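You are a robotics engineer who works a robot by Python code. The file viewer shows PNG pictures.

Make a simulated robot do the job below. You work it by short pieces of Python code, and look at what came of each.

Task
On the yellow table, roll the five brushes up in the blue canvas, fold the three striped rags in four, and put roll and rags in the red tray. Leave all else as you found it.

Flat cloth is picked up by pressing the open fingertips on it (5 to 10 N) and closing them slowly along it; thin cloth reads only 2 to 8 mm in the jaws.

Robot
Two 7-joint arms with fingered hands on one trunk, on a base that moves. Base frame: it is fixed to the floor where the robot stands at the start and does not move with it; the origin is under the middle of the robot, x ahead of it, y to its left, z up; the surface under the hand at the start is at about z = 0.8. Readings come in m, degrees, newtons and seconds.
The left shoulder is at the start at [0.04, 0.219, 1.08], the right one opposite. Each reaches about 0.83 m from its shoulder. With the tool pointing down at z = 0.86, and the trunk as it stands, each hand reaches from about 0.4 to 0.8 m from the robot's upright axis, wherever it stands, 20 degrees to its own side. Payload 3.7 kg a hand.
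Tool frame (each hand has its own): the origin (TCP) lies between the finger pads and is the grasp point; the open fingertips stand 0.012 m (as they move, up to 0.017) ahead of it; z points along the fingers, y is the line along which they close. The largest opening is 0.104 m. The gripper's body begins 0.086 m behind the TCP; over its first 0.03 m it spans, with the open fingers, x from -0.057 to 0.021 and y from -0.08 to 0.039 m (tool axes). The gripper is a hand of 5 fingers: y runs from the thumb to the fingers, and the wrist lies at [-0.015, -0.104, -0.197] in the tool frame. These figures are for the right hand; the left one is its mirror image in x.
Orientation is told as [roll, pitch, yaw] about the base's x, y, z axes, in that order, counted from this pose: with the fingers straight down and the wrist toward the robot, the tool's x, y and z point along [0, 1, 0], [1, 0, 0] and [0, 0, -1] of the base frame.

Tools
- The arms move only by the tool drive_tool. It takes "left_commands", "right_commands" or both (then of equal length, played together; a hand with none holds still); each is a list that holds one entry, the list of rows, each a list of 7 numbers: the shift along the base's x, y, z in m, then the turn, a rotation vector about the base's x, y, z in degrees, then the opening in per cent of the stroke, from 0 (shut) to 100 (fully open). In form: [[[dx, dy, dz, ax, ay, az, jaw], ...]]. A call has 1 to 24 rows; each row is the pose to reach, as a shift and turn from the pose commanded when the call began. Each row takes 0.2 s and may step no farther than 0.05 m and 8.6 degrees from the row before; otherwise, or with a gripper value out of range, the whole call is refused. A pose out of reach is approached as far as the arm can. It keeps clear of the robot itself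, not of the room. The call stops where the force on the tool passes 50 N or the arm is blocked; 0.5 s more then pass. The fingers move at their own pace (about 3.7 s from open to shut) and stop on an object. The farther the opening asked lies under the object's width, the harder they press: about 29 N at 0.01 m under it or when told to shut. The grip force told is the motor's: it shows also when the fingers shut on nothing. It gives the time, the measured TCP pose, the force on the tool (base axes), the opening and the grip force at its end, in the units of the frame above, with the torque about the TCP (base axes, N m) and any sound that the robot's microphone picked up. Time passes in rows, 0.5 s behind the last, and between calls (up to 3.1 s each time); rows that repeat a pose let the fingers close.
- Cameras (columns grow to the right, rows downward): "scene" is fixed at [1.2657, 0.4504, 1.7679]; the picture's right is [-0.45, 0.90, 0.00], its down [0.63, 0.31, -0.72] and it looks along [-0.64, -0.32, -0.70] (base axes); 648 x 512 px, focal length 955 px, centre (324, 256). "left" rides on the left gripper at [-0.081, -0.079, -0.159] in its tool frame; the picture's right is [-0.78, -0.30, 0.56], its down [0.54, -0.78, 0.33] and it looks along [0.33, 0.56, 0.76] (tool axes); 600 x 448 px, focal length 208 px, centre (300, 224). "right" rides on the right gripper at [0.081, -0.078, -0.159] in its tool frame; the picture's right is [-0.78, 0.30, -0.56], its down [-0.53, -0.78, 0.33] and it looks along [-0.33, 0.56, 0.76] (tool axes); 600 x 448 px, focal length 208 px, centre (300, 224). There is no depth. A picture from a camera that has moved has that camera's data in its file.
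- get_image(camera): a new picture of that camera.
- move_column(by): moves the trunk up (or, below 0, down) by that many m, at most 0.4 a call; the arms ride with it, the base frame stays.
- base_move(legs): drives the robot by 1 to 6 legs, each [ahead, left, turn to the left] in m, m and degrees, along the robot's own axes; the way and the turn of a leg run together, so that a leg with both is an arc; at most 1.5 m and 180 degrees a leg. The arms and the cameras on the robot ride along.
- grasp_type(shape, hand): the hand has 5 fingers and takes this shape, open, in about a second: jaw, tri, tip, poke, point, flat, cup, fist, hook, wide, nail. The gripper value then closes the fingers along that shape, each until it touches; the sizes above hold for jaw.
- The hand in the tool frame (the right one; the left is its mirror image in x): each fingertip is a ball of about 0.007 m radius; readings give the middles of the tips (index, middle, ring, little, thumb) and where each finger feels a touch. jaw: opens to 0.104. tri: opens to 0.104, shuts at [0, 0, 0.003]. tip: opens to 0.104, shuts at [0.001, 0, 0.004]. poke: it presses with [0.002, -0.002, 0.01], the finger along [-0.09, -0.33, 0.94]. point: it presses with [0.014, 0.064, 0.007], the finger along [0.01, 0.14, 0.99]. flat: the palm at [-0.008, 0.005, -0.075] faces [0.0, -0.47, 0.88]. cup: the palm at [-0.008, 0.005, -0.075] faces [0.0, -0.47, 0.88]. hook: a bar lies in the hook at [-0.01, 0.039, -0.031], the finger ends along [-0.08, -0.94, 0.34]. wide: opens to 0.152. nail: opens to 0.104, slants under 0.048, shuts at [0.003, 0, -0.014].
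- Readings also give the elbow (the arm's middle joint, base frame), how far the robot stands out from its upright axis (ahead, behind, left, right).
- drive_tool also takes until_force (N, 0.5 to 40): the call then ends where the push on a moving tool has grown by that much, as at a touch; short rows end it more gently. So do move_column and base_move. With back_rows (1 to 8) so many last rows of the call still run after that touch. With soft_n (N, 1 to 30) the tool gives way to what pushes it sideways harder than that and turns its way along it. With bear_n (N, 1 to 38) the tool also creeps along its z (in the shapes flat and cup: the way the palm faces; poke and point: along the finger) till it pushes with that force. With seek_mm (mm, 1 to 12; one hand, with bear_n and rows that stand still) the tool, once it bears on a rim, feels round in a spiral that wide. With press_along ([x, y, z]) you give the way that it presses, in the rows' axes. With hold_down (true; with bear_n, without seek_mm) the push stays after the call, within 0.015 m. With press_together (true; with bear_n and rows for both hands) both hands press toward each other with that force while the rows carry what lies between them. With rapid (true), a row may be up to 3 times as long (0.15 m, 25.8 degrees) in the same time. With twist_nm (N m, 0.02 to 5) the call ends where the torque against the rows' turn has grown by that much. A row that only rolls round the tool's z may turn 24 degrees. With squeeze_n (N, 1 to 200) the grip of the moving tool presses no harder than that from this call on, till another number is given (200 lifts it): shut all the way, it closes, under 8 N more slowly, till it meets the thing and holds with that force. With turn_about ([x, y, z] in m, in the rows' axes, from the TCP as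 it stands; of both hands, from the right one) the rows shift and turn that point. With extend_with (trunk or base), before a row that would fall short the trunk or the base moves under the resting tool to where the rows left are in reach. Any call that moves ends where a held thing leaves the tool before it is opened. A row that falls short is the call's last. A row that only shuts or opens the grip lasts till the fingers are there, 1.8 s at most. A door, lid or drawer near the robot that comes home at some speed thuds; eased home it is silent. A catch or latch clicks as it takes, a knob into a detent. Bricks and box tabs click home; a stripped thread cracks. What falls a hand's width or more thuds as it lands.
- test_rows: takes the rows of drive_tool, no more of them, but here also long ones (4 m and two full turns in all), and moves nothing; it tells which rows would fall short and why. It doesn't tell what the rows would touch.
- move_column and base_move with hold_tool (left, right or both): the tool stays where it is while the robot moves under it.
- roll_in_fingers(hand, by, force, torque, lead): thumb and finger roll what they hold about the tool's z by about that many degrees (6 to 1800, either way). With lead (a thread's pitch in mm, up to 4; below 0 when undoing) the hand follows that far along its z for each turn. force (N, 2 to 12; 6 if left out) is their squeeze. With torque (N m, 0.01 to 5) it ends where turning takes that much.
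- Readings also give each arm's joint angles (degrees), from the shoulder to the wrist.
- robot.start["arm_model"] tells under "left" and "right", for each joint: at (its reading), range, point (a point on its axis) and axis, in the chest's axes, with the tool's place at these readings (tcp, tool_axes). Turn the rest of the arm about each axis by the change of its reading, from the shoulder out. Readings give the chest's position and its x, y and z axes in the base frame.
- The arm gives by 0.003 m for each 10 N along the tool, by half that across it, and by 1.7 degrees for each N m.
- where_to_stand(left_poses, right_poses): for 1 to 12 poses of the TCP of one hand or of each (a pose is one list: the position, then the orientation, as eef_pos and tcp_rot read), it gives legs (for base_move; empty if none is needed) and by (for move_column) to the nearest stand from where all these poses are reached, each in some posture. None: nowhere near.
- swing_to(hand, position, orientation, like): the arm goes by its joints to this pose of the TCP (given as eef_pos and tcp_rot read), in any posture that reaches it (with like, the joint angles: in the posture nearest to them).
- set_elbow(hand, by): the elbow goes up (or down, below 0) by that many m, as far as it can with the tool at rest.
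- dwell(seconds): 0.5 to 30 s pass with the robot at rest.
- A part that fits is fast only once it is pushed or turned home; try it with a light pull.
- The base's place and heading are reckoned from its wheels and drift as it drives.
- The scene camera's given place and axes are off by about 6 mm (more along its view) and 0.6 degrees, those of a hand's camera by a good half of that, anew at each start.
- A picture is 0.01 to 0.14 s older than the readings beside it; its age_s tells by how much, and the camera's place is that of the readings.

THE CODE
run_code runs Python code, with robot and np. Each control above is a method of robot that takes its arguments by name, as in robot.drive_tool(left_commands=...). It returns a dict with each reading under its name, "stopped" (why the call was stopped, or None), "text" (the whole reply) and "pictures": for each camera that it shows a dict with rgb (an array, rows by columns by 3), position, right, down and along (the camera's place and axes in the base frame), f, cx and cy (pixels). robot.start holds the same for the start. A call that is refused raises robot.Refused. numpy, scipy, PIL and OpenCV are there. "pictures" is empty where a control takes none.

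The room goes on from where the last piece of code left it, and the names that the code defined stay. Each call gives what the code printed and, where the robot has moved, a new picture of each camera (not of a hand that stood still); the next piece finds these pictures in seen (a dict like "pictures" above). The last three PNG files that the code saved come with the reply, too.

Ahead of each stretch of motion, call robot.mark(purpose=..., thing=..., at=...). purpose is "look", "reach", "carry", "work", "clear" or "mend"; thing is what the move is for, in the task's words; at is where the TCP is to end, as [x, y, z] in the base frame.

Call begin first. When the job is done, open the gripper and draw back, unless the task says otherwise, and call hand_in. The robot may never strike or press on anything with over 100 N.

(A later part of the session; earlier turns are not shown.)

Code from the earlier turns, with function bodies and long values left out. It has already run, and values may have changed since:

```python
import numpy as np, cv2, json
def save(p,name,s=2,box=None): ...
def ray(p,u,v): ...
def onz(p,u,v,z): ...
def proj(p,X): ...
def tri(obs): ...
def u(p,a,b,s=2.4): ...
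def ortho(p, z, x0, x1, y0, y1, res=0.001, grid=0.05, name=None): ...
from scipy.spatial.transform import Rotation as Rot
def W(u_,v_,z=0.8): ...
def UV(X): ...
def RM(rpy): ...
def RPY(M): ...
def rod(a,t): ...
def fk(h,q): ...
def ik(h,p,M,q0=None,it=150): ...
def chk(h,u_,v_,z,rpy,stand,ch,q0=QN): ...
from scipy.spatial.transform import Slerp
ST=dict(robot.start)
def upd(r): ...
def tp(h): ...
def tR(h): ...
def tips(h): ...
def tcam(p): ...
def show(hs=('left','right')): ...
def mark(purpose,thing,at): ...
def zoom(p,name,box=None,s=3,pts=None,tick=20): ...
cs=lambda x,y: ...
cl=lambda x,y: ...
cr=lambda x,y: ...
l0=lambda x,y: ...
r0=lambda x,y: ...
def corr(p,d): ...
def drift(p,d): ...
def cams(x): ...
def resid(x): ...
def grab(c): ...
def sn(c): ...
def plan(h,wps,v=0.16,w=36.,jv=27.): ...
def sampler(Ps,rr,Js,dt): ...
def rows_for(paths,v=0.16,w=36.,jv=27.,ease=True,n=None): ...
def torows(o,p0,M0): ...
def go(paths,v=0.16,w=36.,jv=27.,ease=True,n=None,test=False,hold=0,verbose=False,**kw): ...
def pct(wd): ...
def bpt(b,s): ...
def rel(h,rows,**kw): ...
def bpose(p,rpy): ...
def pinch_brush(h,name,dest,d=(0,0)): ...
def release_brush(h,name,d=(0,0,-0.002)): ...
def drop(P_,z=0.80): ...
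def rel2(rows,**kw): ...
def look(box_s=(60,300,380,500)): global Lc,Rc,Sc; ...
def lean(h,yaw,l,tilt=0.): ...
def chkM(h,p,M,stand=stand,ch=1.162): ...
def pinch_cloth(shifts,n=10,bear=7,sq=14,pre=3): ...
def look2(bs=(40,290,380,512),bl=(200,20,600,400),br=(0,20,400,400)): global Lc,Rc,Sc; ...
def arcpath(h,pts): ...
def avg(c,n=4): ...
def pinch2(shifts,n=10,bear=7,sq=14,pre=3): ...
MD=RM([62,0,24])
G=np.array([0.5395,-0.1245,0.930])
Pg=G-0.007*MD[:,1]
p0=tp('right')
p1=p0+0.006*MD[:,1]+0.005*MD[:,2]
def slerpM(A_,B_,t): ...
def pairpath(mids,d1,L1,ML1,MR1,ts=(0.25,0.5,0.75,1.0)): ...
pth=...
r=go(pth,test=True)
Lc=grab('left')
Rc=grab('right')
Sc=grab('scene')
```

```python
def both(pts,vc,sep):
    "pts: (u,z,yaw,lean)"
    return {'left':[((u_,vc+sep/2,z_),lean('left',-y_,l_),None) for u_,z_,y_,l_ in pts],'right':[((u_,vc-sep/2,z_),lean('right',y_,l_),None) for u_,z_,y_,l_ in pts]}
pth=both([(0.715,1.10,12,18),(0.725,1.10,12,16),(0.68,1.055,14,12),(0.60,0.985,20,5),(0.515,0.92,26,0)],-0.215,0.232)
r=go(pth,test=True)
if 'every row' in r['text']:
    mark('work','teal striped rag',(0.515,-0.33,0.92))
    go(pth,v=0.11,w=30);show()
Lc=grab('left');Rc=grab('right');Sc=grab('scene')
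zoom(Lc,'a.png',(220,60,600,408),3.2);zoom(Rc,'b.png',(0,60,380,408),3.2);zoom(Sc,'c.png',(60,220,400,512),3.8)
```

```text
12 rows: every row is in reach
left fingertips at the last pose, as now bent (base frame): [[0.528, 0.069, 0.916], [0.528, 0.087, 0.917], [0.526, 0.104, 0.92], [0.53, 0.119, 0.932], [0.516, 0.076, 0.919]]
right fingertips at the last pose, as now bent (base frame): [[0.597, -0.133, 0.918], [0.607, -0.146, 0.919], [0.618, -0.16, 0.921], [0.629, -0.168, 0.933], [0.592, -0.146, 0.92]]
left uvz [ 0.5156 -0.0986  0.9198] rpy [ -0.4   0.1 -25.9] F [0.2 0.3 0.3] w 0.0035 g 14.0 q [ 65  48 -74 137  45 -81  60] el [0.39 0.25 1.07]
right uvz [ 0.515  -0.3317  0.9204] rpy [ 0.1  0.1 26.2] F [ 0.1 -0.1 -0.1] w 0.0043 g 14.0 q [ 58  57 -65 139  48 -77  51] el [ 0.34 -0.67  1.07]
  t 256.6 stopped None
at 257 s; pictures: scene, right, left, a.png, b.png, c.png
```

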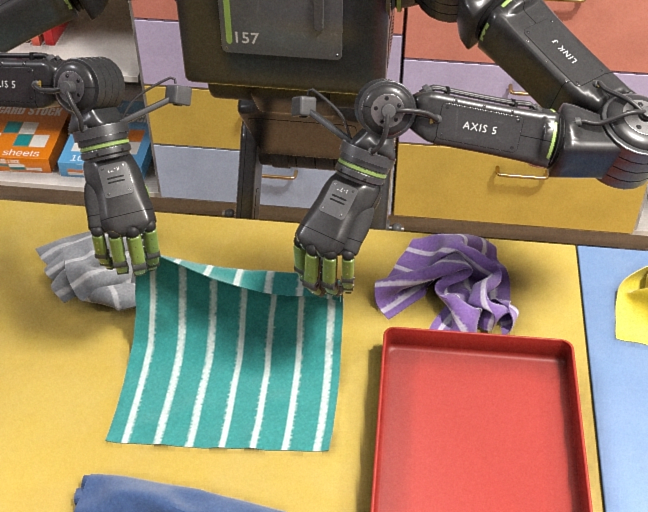

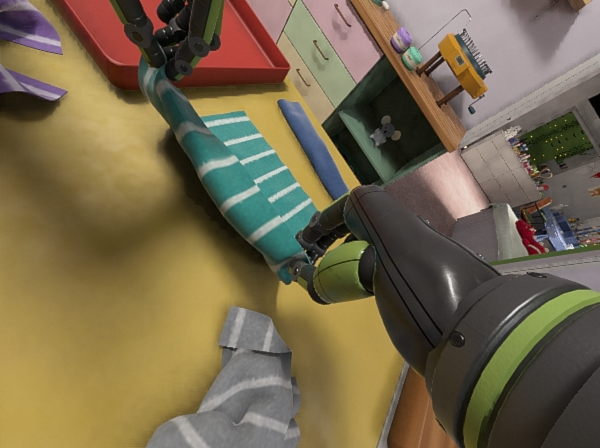

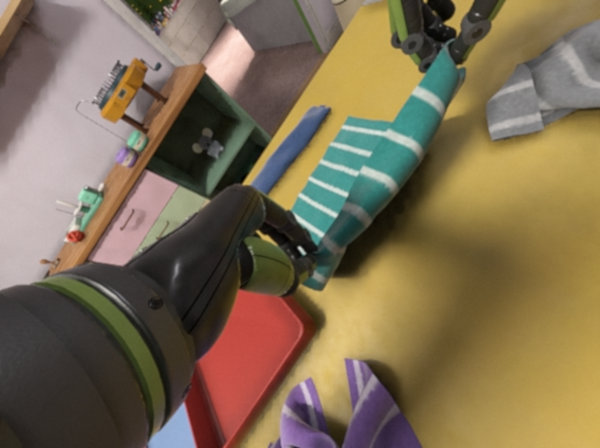

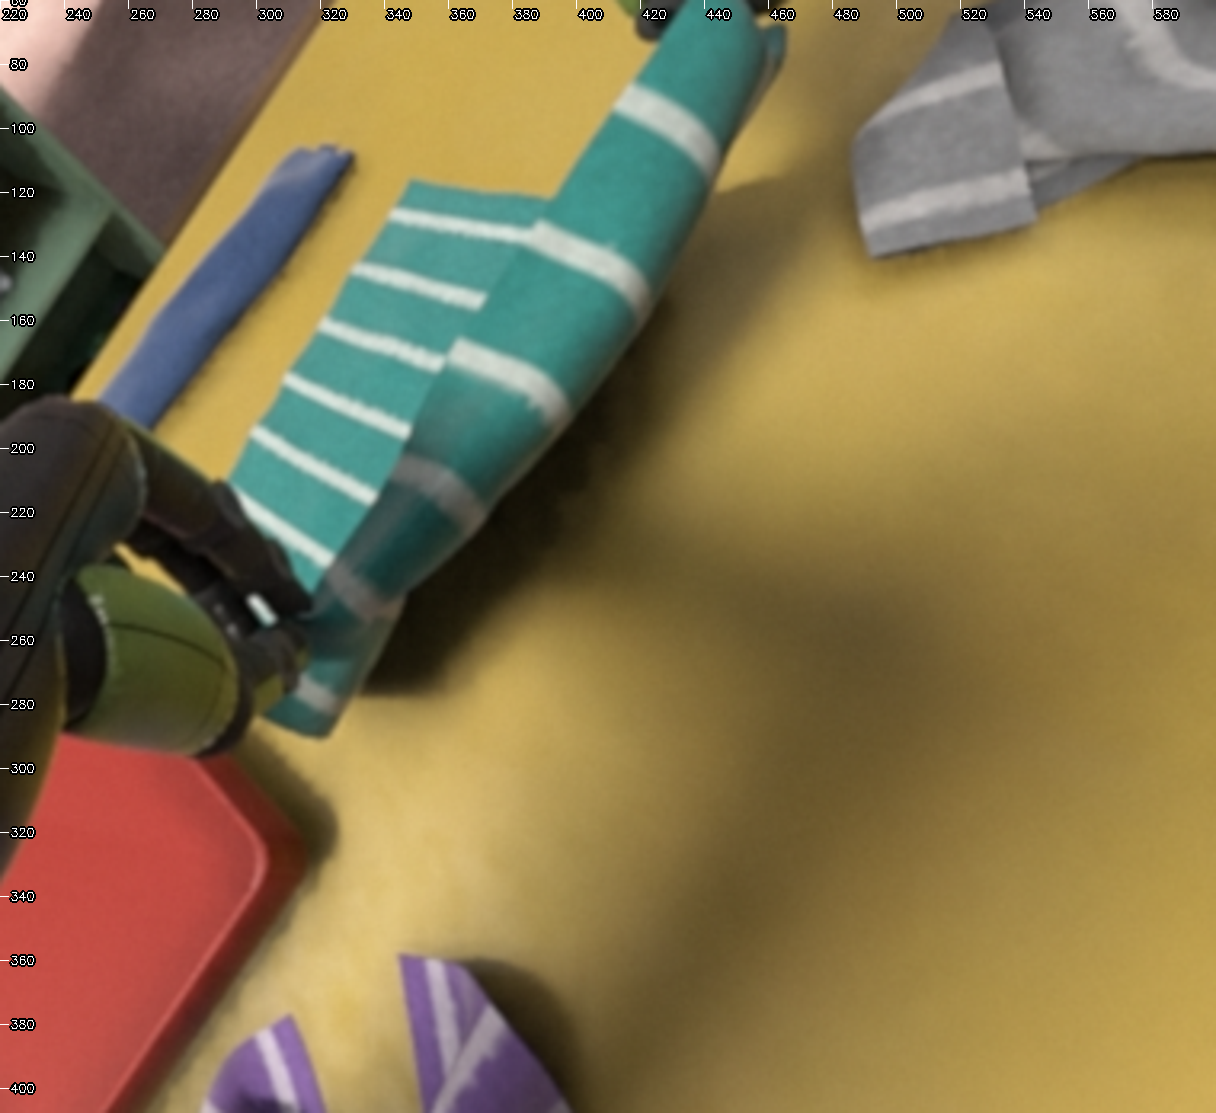

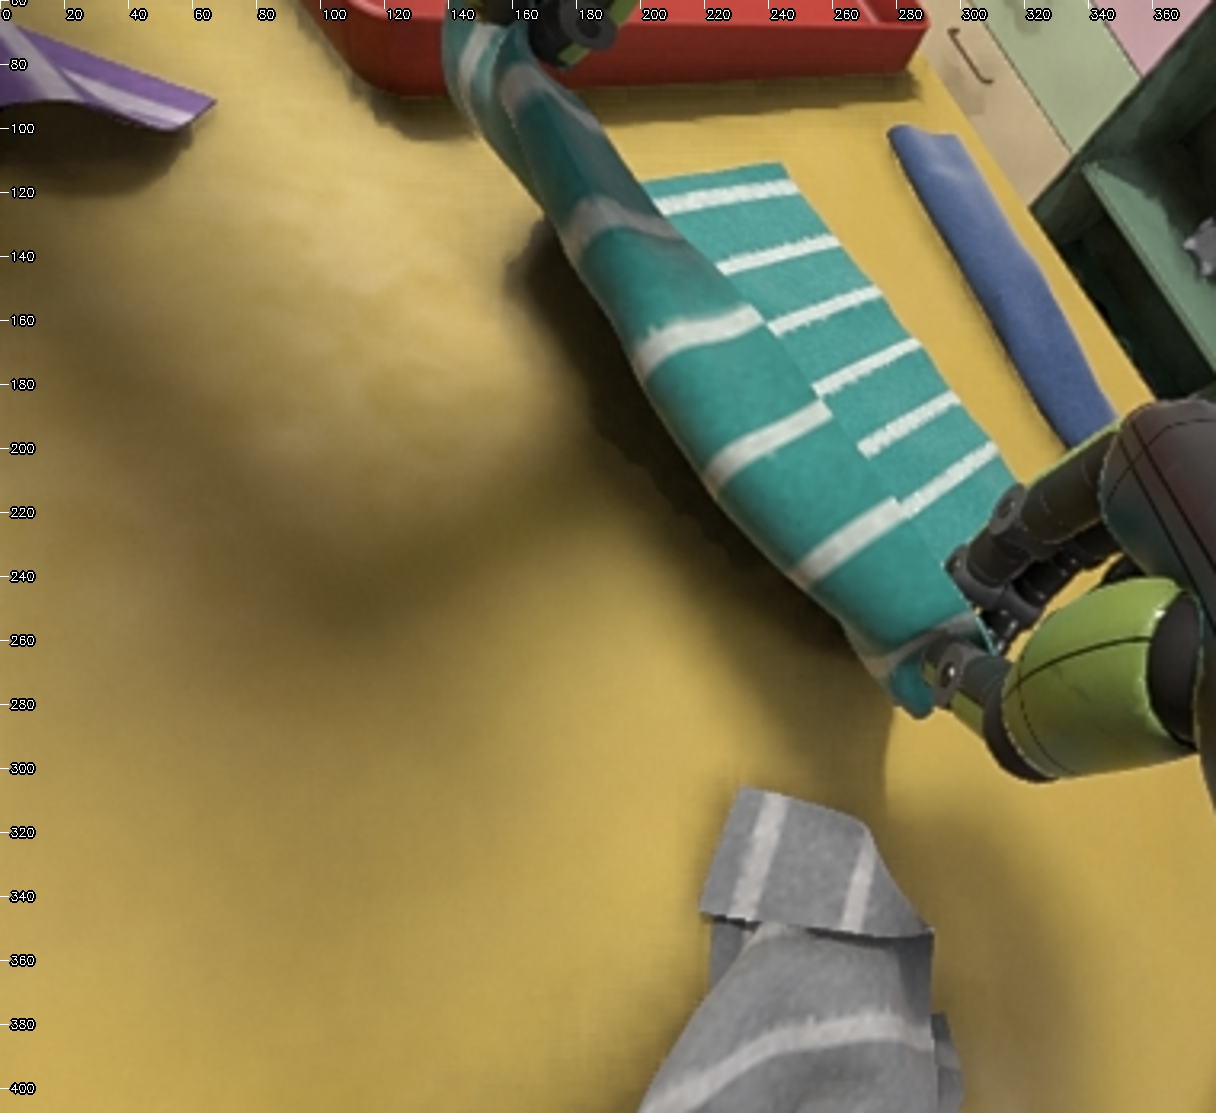

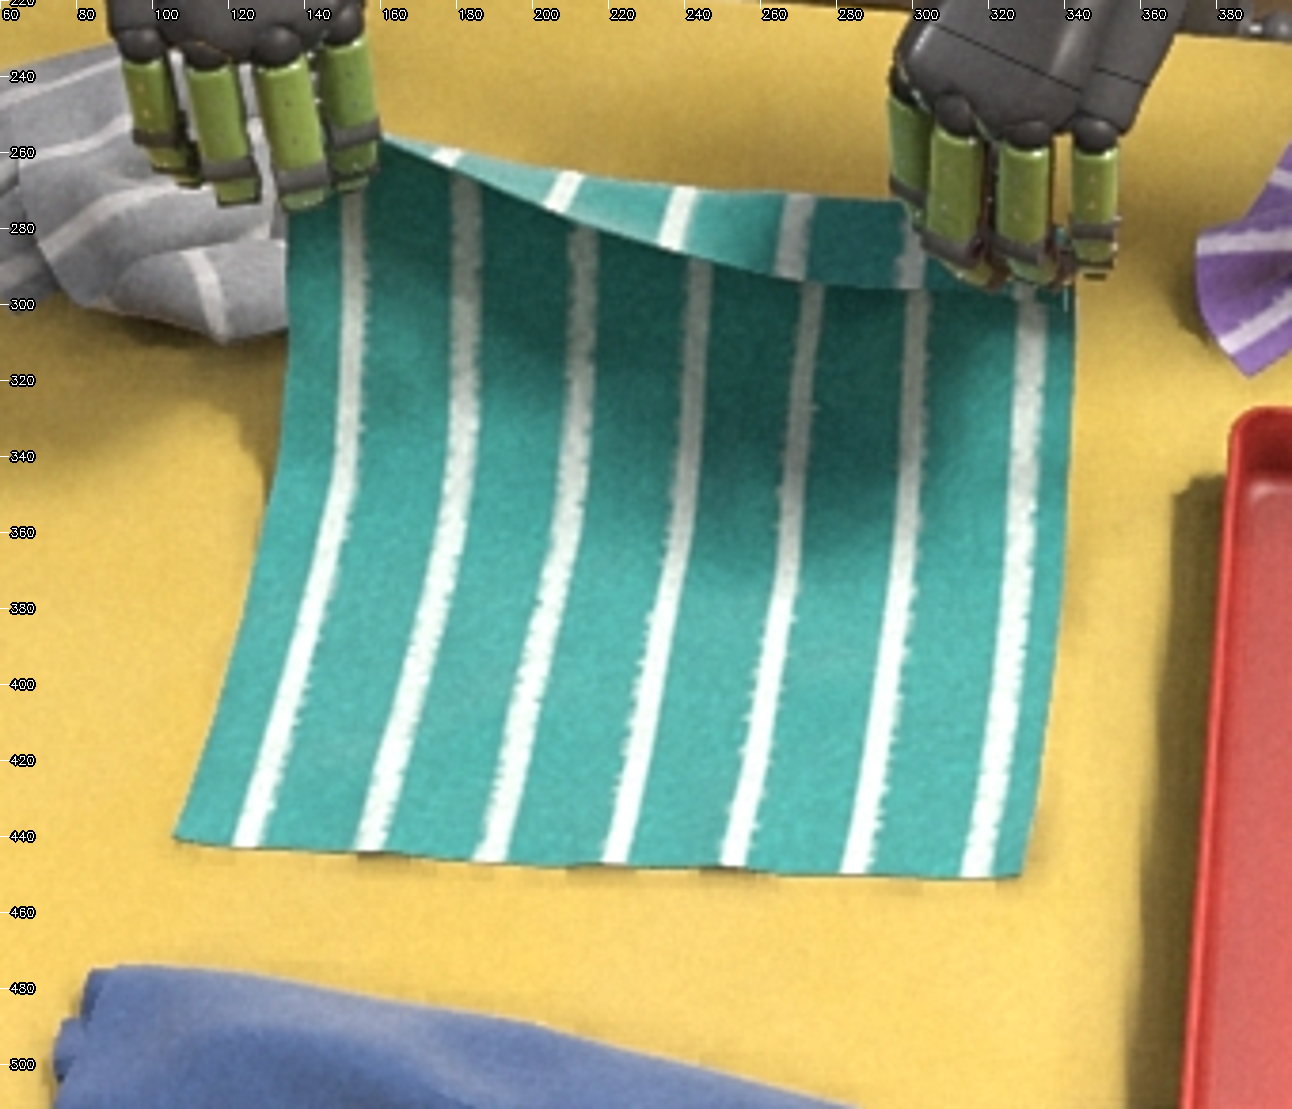

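```python
cR=onz(Sc,105.5,440.5,0.80);cL=onz(Sc,328.7,450.7,0.80);print(cL,cR,np.linalg.norm(cL-cR))
print('left cam cR',onz(Lc,348.5,116.5,0.80),'right cam cL',onz(Rc,243.5,111,0.80))
print('side',onz(Sc,127,370,0.80),onz(Sc,339,385,0.80))
uE=(cL[0]+cR[0])/2
fl=np.array([cL[0]-0.036-0.003,cL[1]-0.021]);fr=np.array([cR[0]-0.020,cR[1]+0.017-0.005])
print(fl,fr,np.linalg.norm(fl-fr))
pl_,pr_=tp('left'),tp('right')
def via(p0,f,t,z): return (p0[0]+(f[0]-p0[0])*t,p0[1]+(f[1]-p0[1])*t,z)
pth={'left':[(via(pl_,fl,0.3,0.915),lean('left',-18,0),None),(via(pl_,fl,0.7,0.878),lean('left',-10,0),None),(via(pl_,fl,0.94,0.84),lean('left',-6,0),None),((*fl,0.820),lean('left',-6,0),None)],
     'right':[(via(pr_,fr,0.3,0.915),lean('right',18,0),None),(via(pr_,fr,0.7,0.878),lean('right',10,-4),None),(via(pr_,fr,0.94,0.84),lean('right',6,-10),None),((*fr,0.820),lean('right',6,-12),None)]}
r=go(pth,test=True)
if 'every row' in r['text']:
    mark('work','teal striped rag',(*fr,0.82))
    go(pth,v=0.10,w=30);show()
Lc=grab('left');Rc=grab('right');Sc=grab('scene')
zoom(Lc,'a.png',(220,60,600,408),3.2);zoom(Rc,'b.png',(0,60,380,408),3.2);zoom(Sc,'c.png',(60,300,400,512),3.8)
```

```text
[ 0.68622911 -0.071104    0.8       ] [ 0.70598532 -0.34101134  0.8       ] 0.27062941126615375
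left cam cR [ 0.70799252 -0.33918854  0.8       ] right cam cL [ 0.67973637 -0.0879507   0.8       ]
side [ 0.59646349 -0.3451682   0.8       ] [ 0.58600196 -0.07044509  0.8       ]
[ 0.64722911 -0.092104  ] [ 0.68598532 -0.32901134] 0.240056514846686
8 rows: every row is in reach
left fingertips at the last pose, as now bent (base frame): [[0.653, 0.122, 0.816], [0.647, 0.139, 0.817], [0.639, 0.155, 0.82], [0.637, 0.17, 0.833], [0.639, 0.125, 0.819]]
right fingertips at the last pose, as now bent (base frame): [[0.76, -0.075, 0.816], [0.765, -0.091, 0.817], [0.771, -0.108, 0.819], [0.781, -0.119, 0.83], [0.753, -0.086, 0.82]]
left uvz [ 0.6463 -0.0927  0.8204] rpy [ 0.4 -0.4 -6.1] F [0.3 0.3 1. ] w 0.0035 g 13.8 q [ 59  35 -78 105  30 -74  66] el [0.41 0.19 1.03]
right uvz [ 0.6856 -0.3284  0.8201] rpy [ 1.3 11.8  6.1] F [0.  0.3 0.2] w 0.0043 g 13.7 q [ 61  33 -70  88  49 -73  47] el [ 0.42 -0.57  1.03]
  t 259.6 stopped None
at 260 s; pictures: scene, right, left, a.png, b.png, c.png
```

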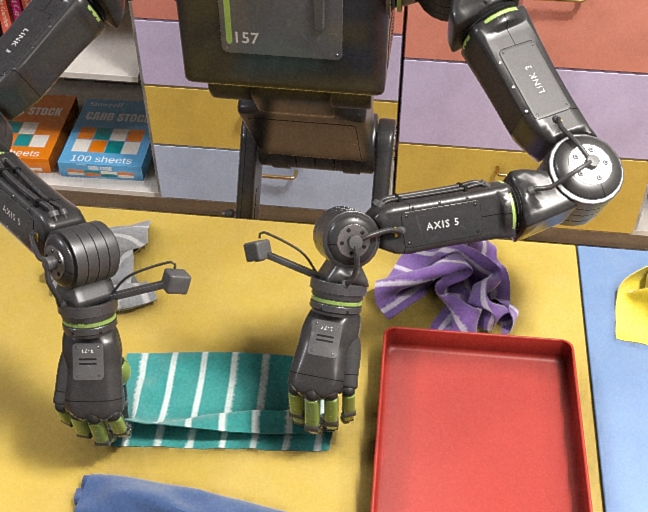

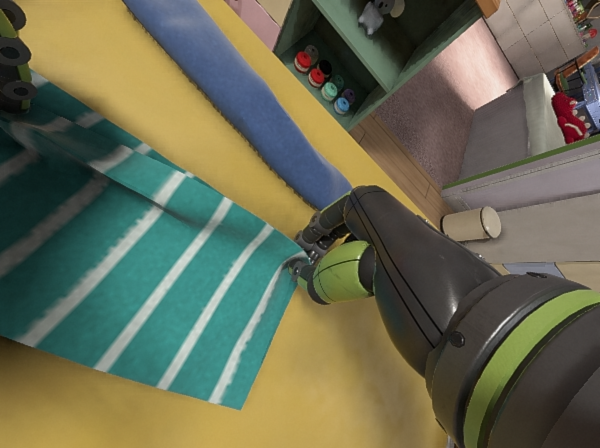

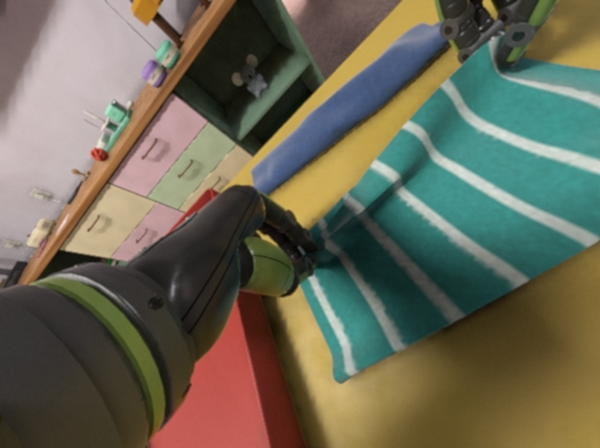

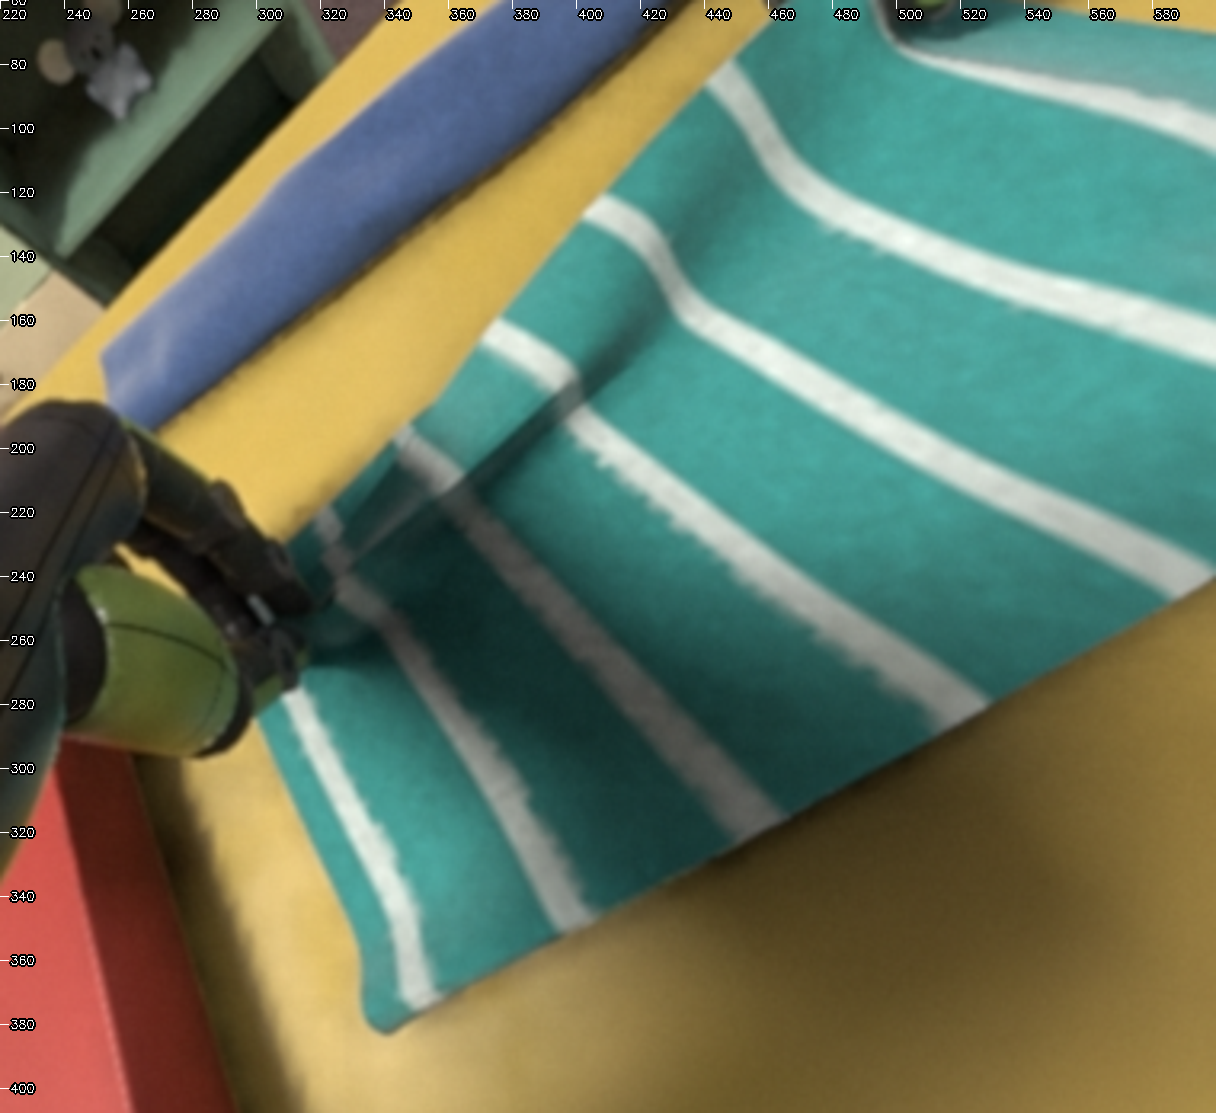

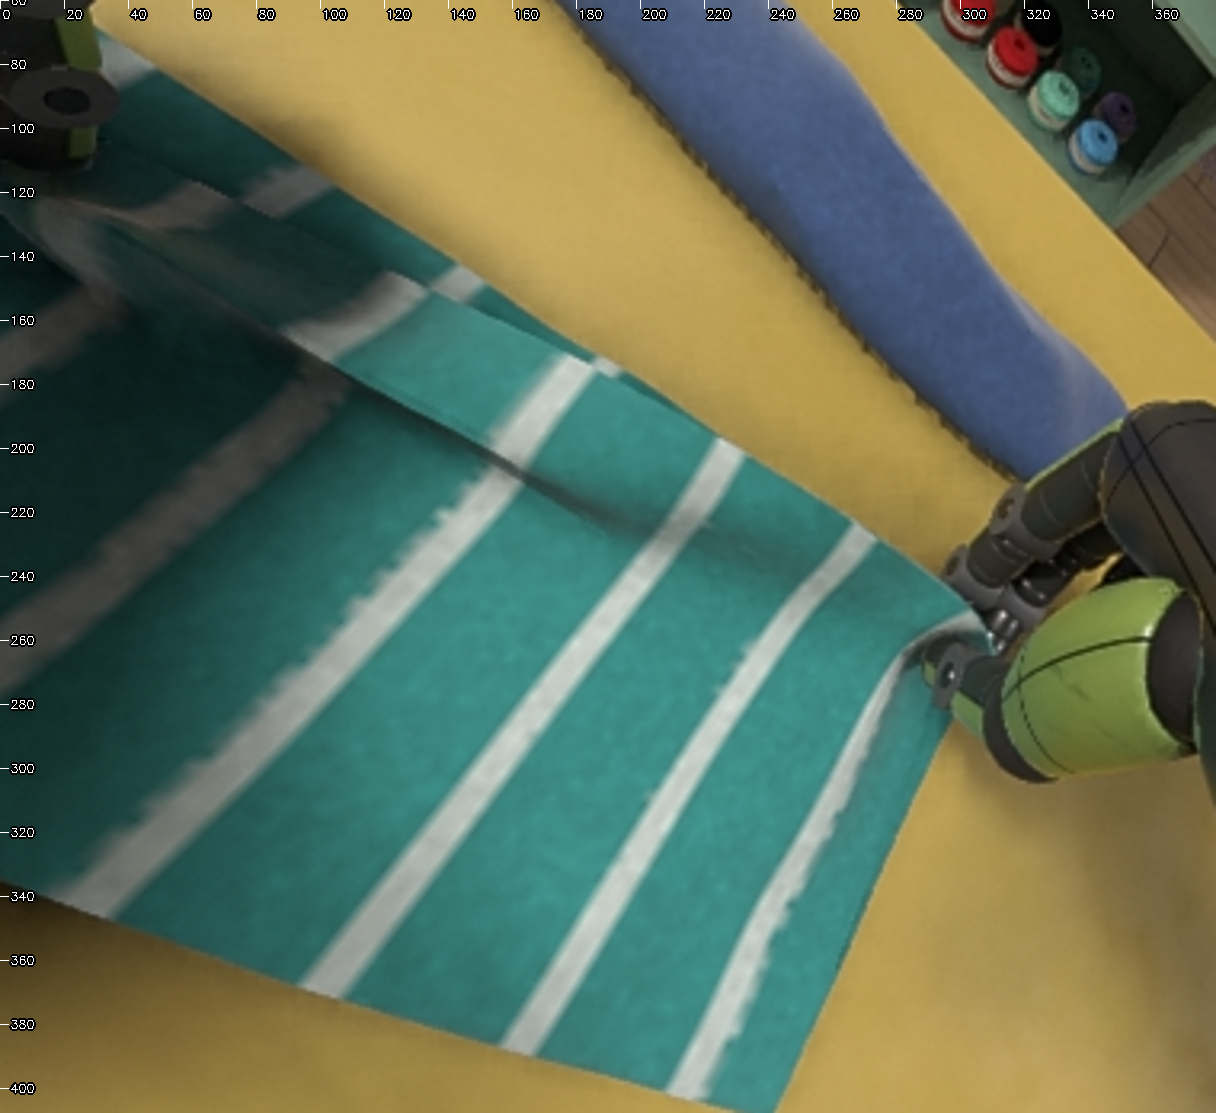

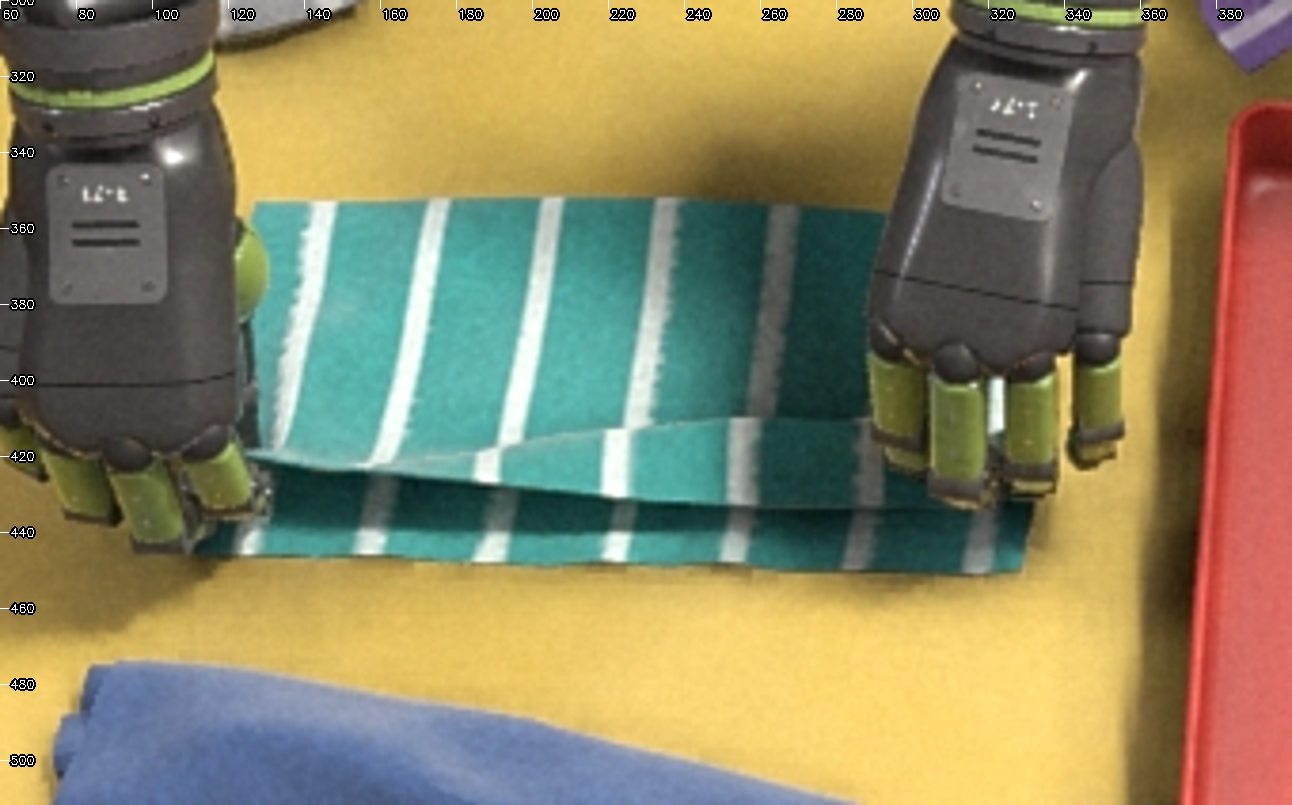

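```python
pl_,pr_=tp('left'),tp('right')
mark('clear','teal striped rag',(pr_[0]+0.01,pr_[1],0.87))
go({'left':[(pl_+[0.006,0,0.003],None,pct(0.02)),(pl_+[0.012,0,0.012],None,pct(0.042)),(pl_+[0.014,0.002,0.05],None,pct(0.045))],
    'right':[(pr_+[0.006,0,0.002],None,pct(0.02)),(pr_+[0.012,0,0.010],None,pct(0.042)),(pr_+[0.014,0,0.05],None,pct(0.05))]},v=0.10,jv=30);show()
Lc=grab('left');Rc=grab('right');Sc=grab('scene')
zoom(Lc,'a.png',(220,100,600,448),3.2);zoom(Rc,'b.png',(0,100,380,448),3.2);zoom(Sc,'c.png',(60,300,400,512),3.8)
```

```text
left uvz [ 0.6604 -0.0902  0.8696] rpy [ 0.4 -0.3 -6. ] F [0.4 0.5 0.1] w 0.0435 g 0.0 q [ 64  35 -75 106  37 -77  63] el [0.42 0.2  1.05]
right uvz [ 0.7004 -0.3287  0.8702] rpy [ 1.3 11.8  6.1] F [-0.2  0.2 -0.2] w 0.0491 g 0.0 q [ 66  32 -67  87  53 -78  44] el [ 0.43 -0.56  1.05]
  t 262.2 stopped None
at 262 s; pictures: scene, right, left, a.png, b.png, c.png
```

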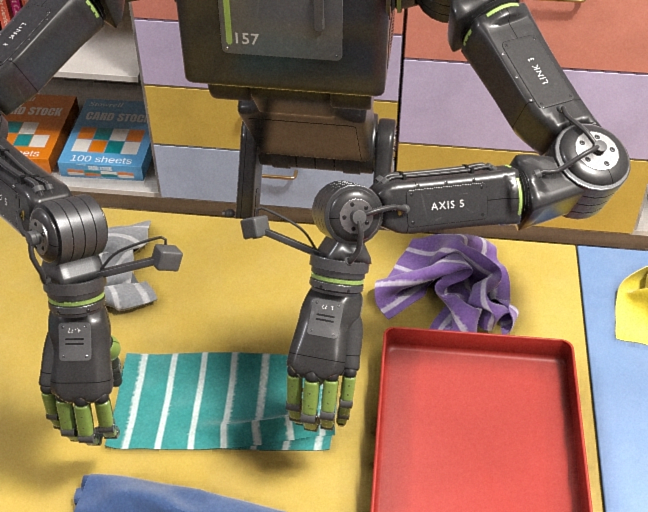

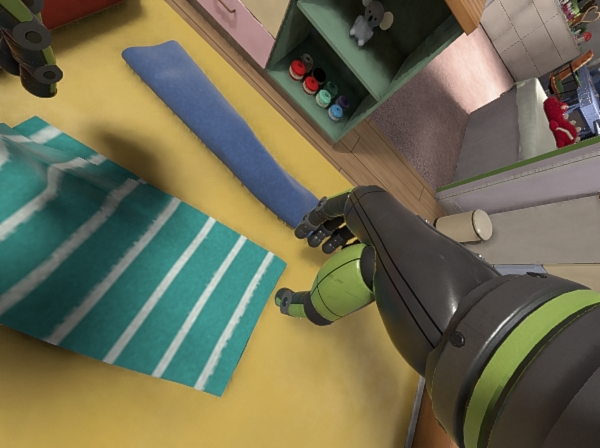

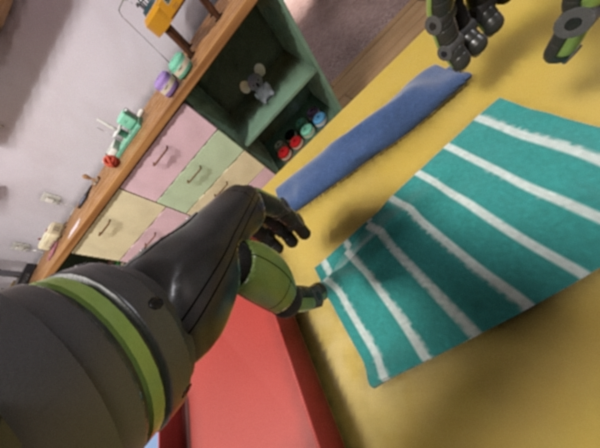

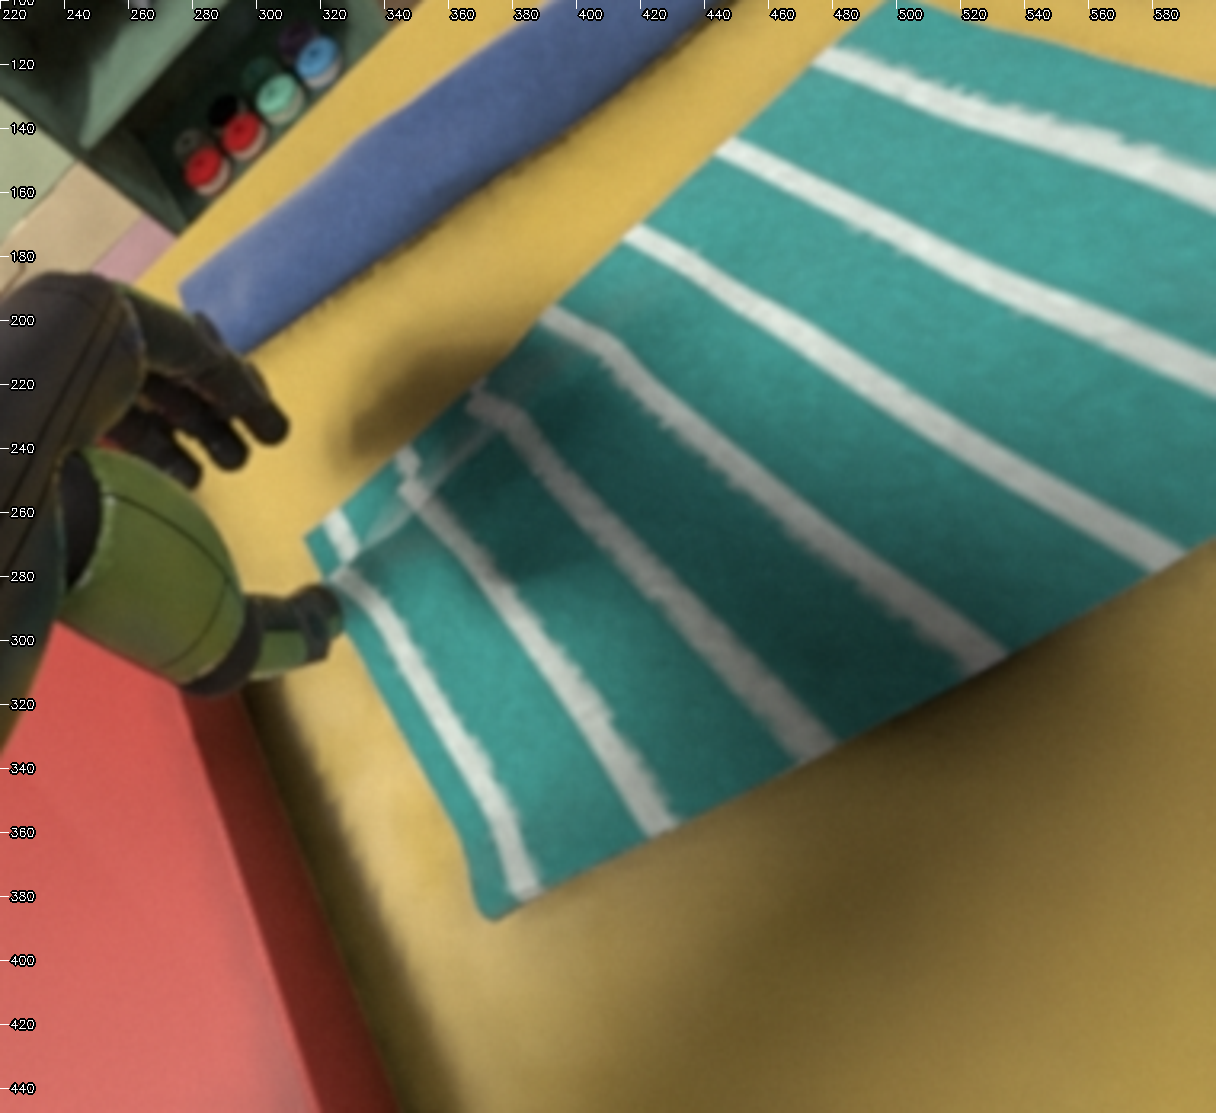

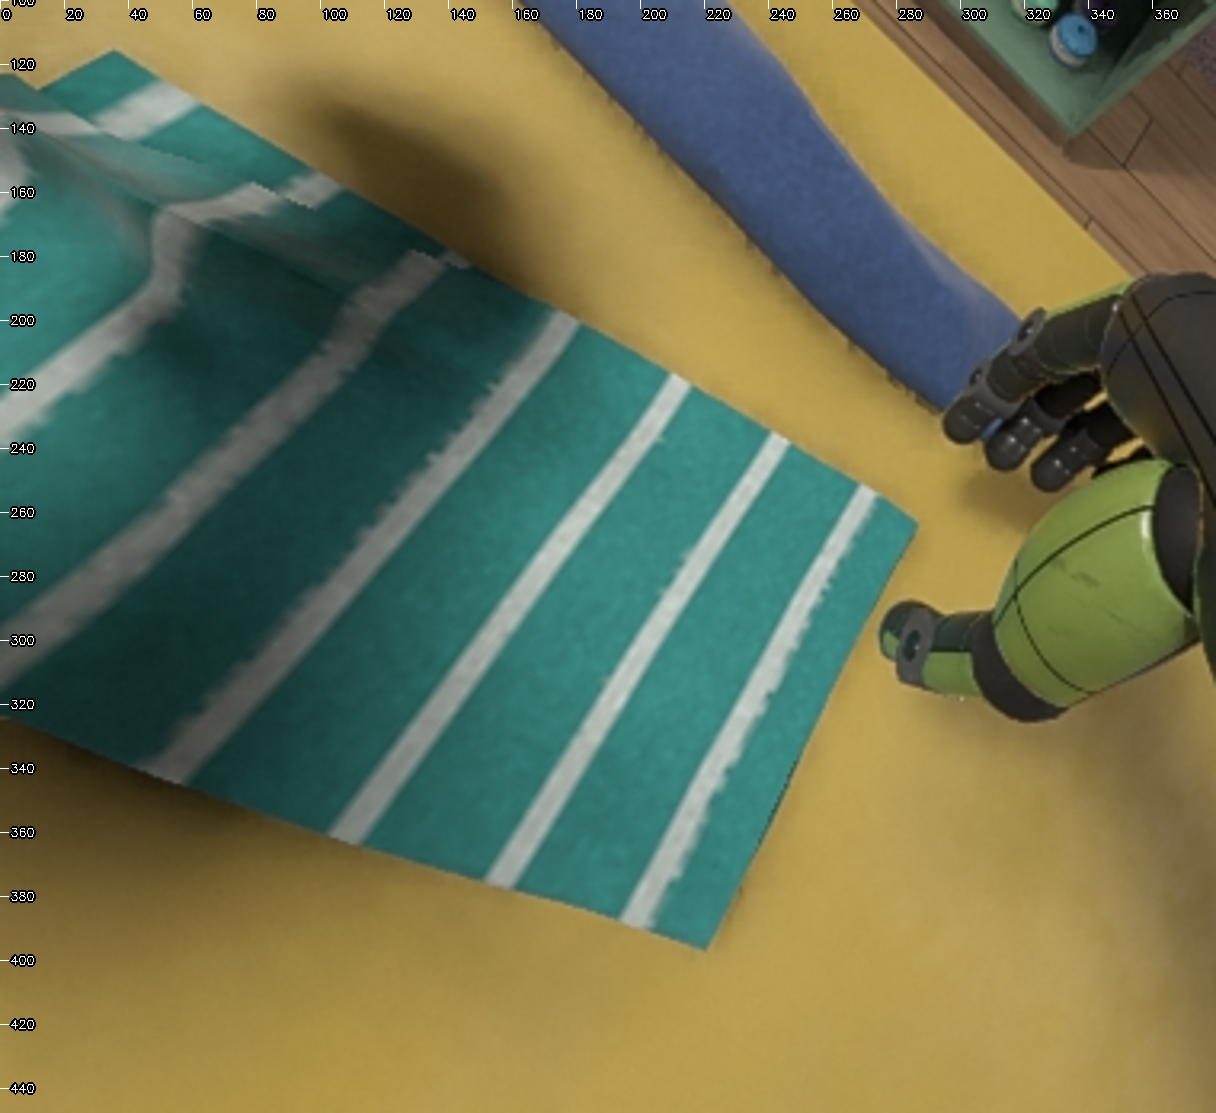

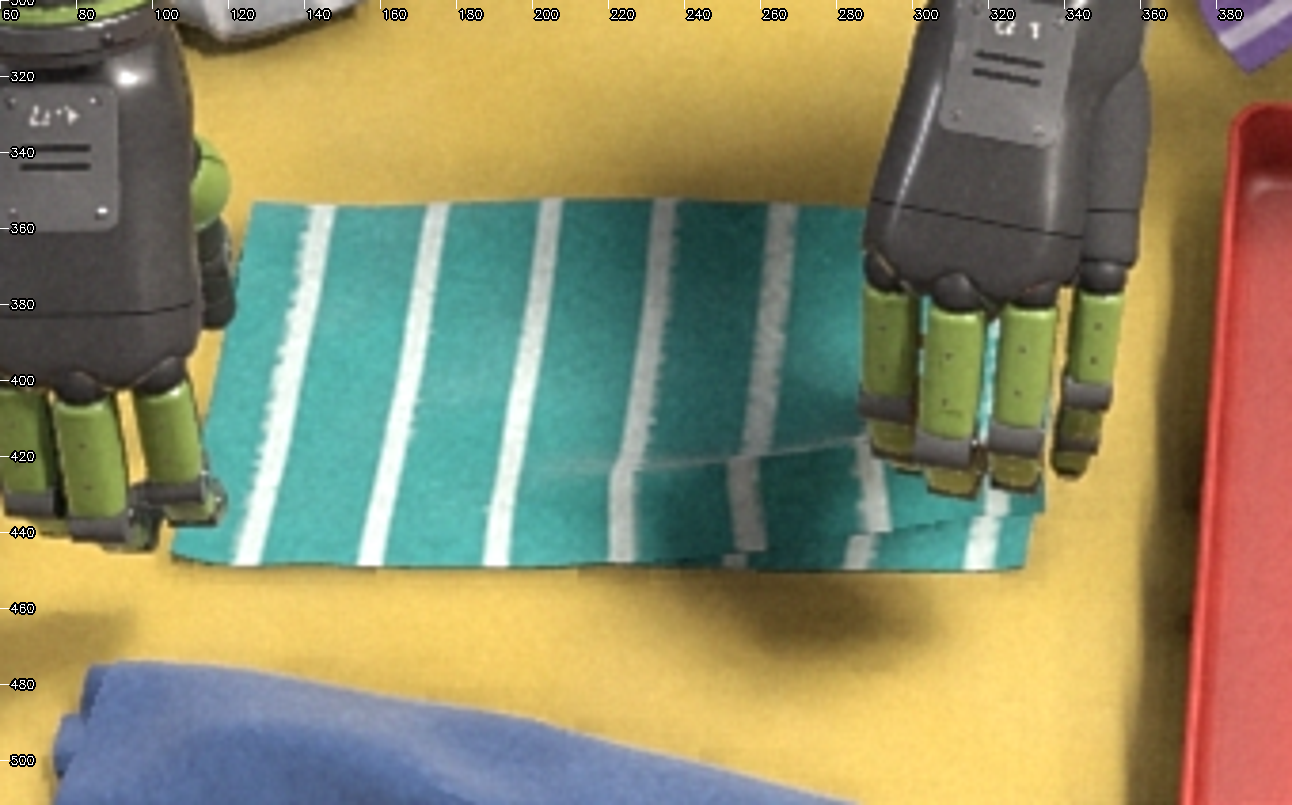

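```python
print('edges',onz(Sc,115,400,0.803),onz(Sc,328.7,450.5,0.80),'stripe4',onz(Sc,229,390,0.804),onz(Sc,235,352,0.81),onz(Sc,223,449,0.80))
gC=np.array([0.622,-0.2125]);MC=lean('right',92,0,1)
pth={'right':[((0.665,-0.285,0.885),lean('right',45,0),pct(0.052)),((gC[0],gC[1]-0.005,0.865),MC,pct(0.054)),((*gC,0.84),MC,pct(0.054))],
     'left':[((0.63,-0.055,0.91),lean('left',-30,0),None),((0.61,-0.03,0.93),lean('left',-52,3),None),((0.61,-0.025,0.93),lean('left',-55,3),None)]}
r=go(pth,test=True)
if 'every row' in r['text']:
    mark('reach','teal striped rag',(*gC,0.813))
    go(pth);show()
Lc=grab('left');Rc=grab('right');Sc=grab('scene')
zoom(Lc,'a.png',(220,60,600,408),3.2,pts=drop(tips('right'),0.803));zoom(Rc,'b.png',(60,120,440,448),3.2,pts=drop(tips('right'),0.803));zoom(Sc,'c.png',(60,300,400,512),3.8,pts=drop(tips('right'),0.803))
```

```text
edges [ 0.64744651 -0.34578185  0.803     ] [ 0.68594659 -0.07113942  0.8       ] stripe4 [ 0.61464667 -0.20699032  0.804     ] [ 0.55719805 -0.21022461  0.81      ] [ 0.69994071 -0.19736994  0.8       ]
14 rows: every row is in reach
left fingertips at the last pose, as now bent (base frame): [[0.606, 0.156, 0.927], [0.616, 0.17, 0.928], [0.625, 0.183, 0.933], [0.635, 0.194, 0.945], [0.561, 0.196, 0.927]]
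right fingertips at the last pose, as now bent (base frame): [[0.64, 0.033, 0.837], [0.656, 0.039, 0.837], [0.672, 0.045, 0.841], [0.685, 0.053, 0.853], [0.669, -0.026, 0.837]]
left uvz [ 0.6112 -0.0256  0.9301] rpy [  2.2  -1.9 -54.9] F [0.3 0.1 0.3] w 0.0435 g 0.1 q [ 69  57 -71 111  81 -56  -4] el [0.35 0.28 1.1 ]
right uvz [ 0.6221 -0.2126  0.8399] rpy [ 0.3 -0.8 91.7] F [-0.1  0.1  0.1] w 0.0527 g 0.0 q [ 61  26 -68  82  90 -66 -46] el [ 0.44 -0.53  1.03]
  t 266.1 stopped None
at 266 s; pictures: scene, right, left, a.png, b.png, c.png
```

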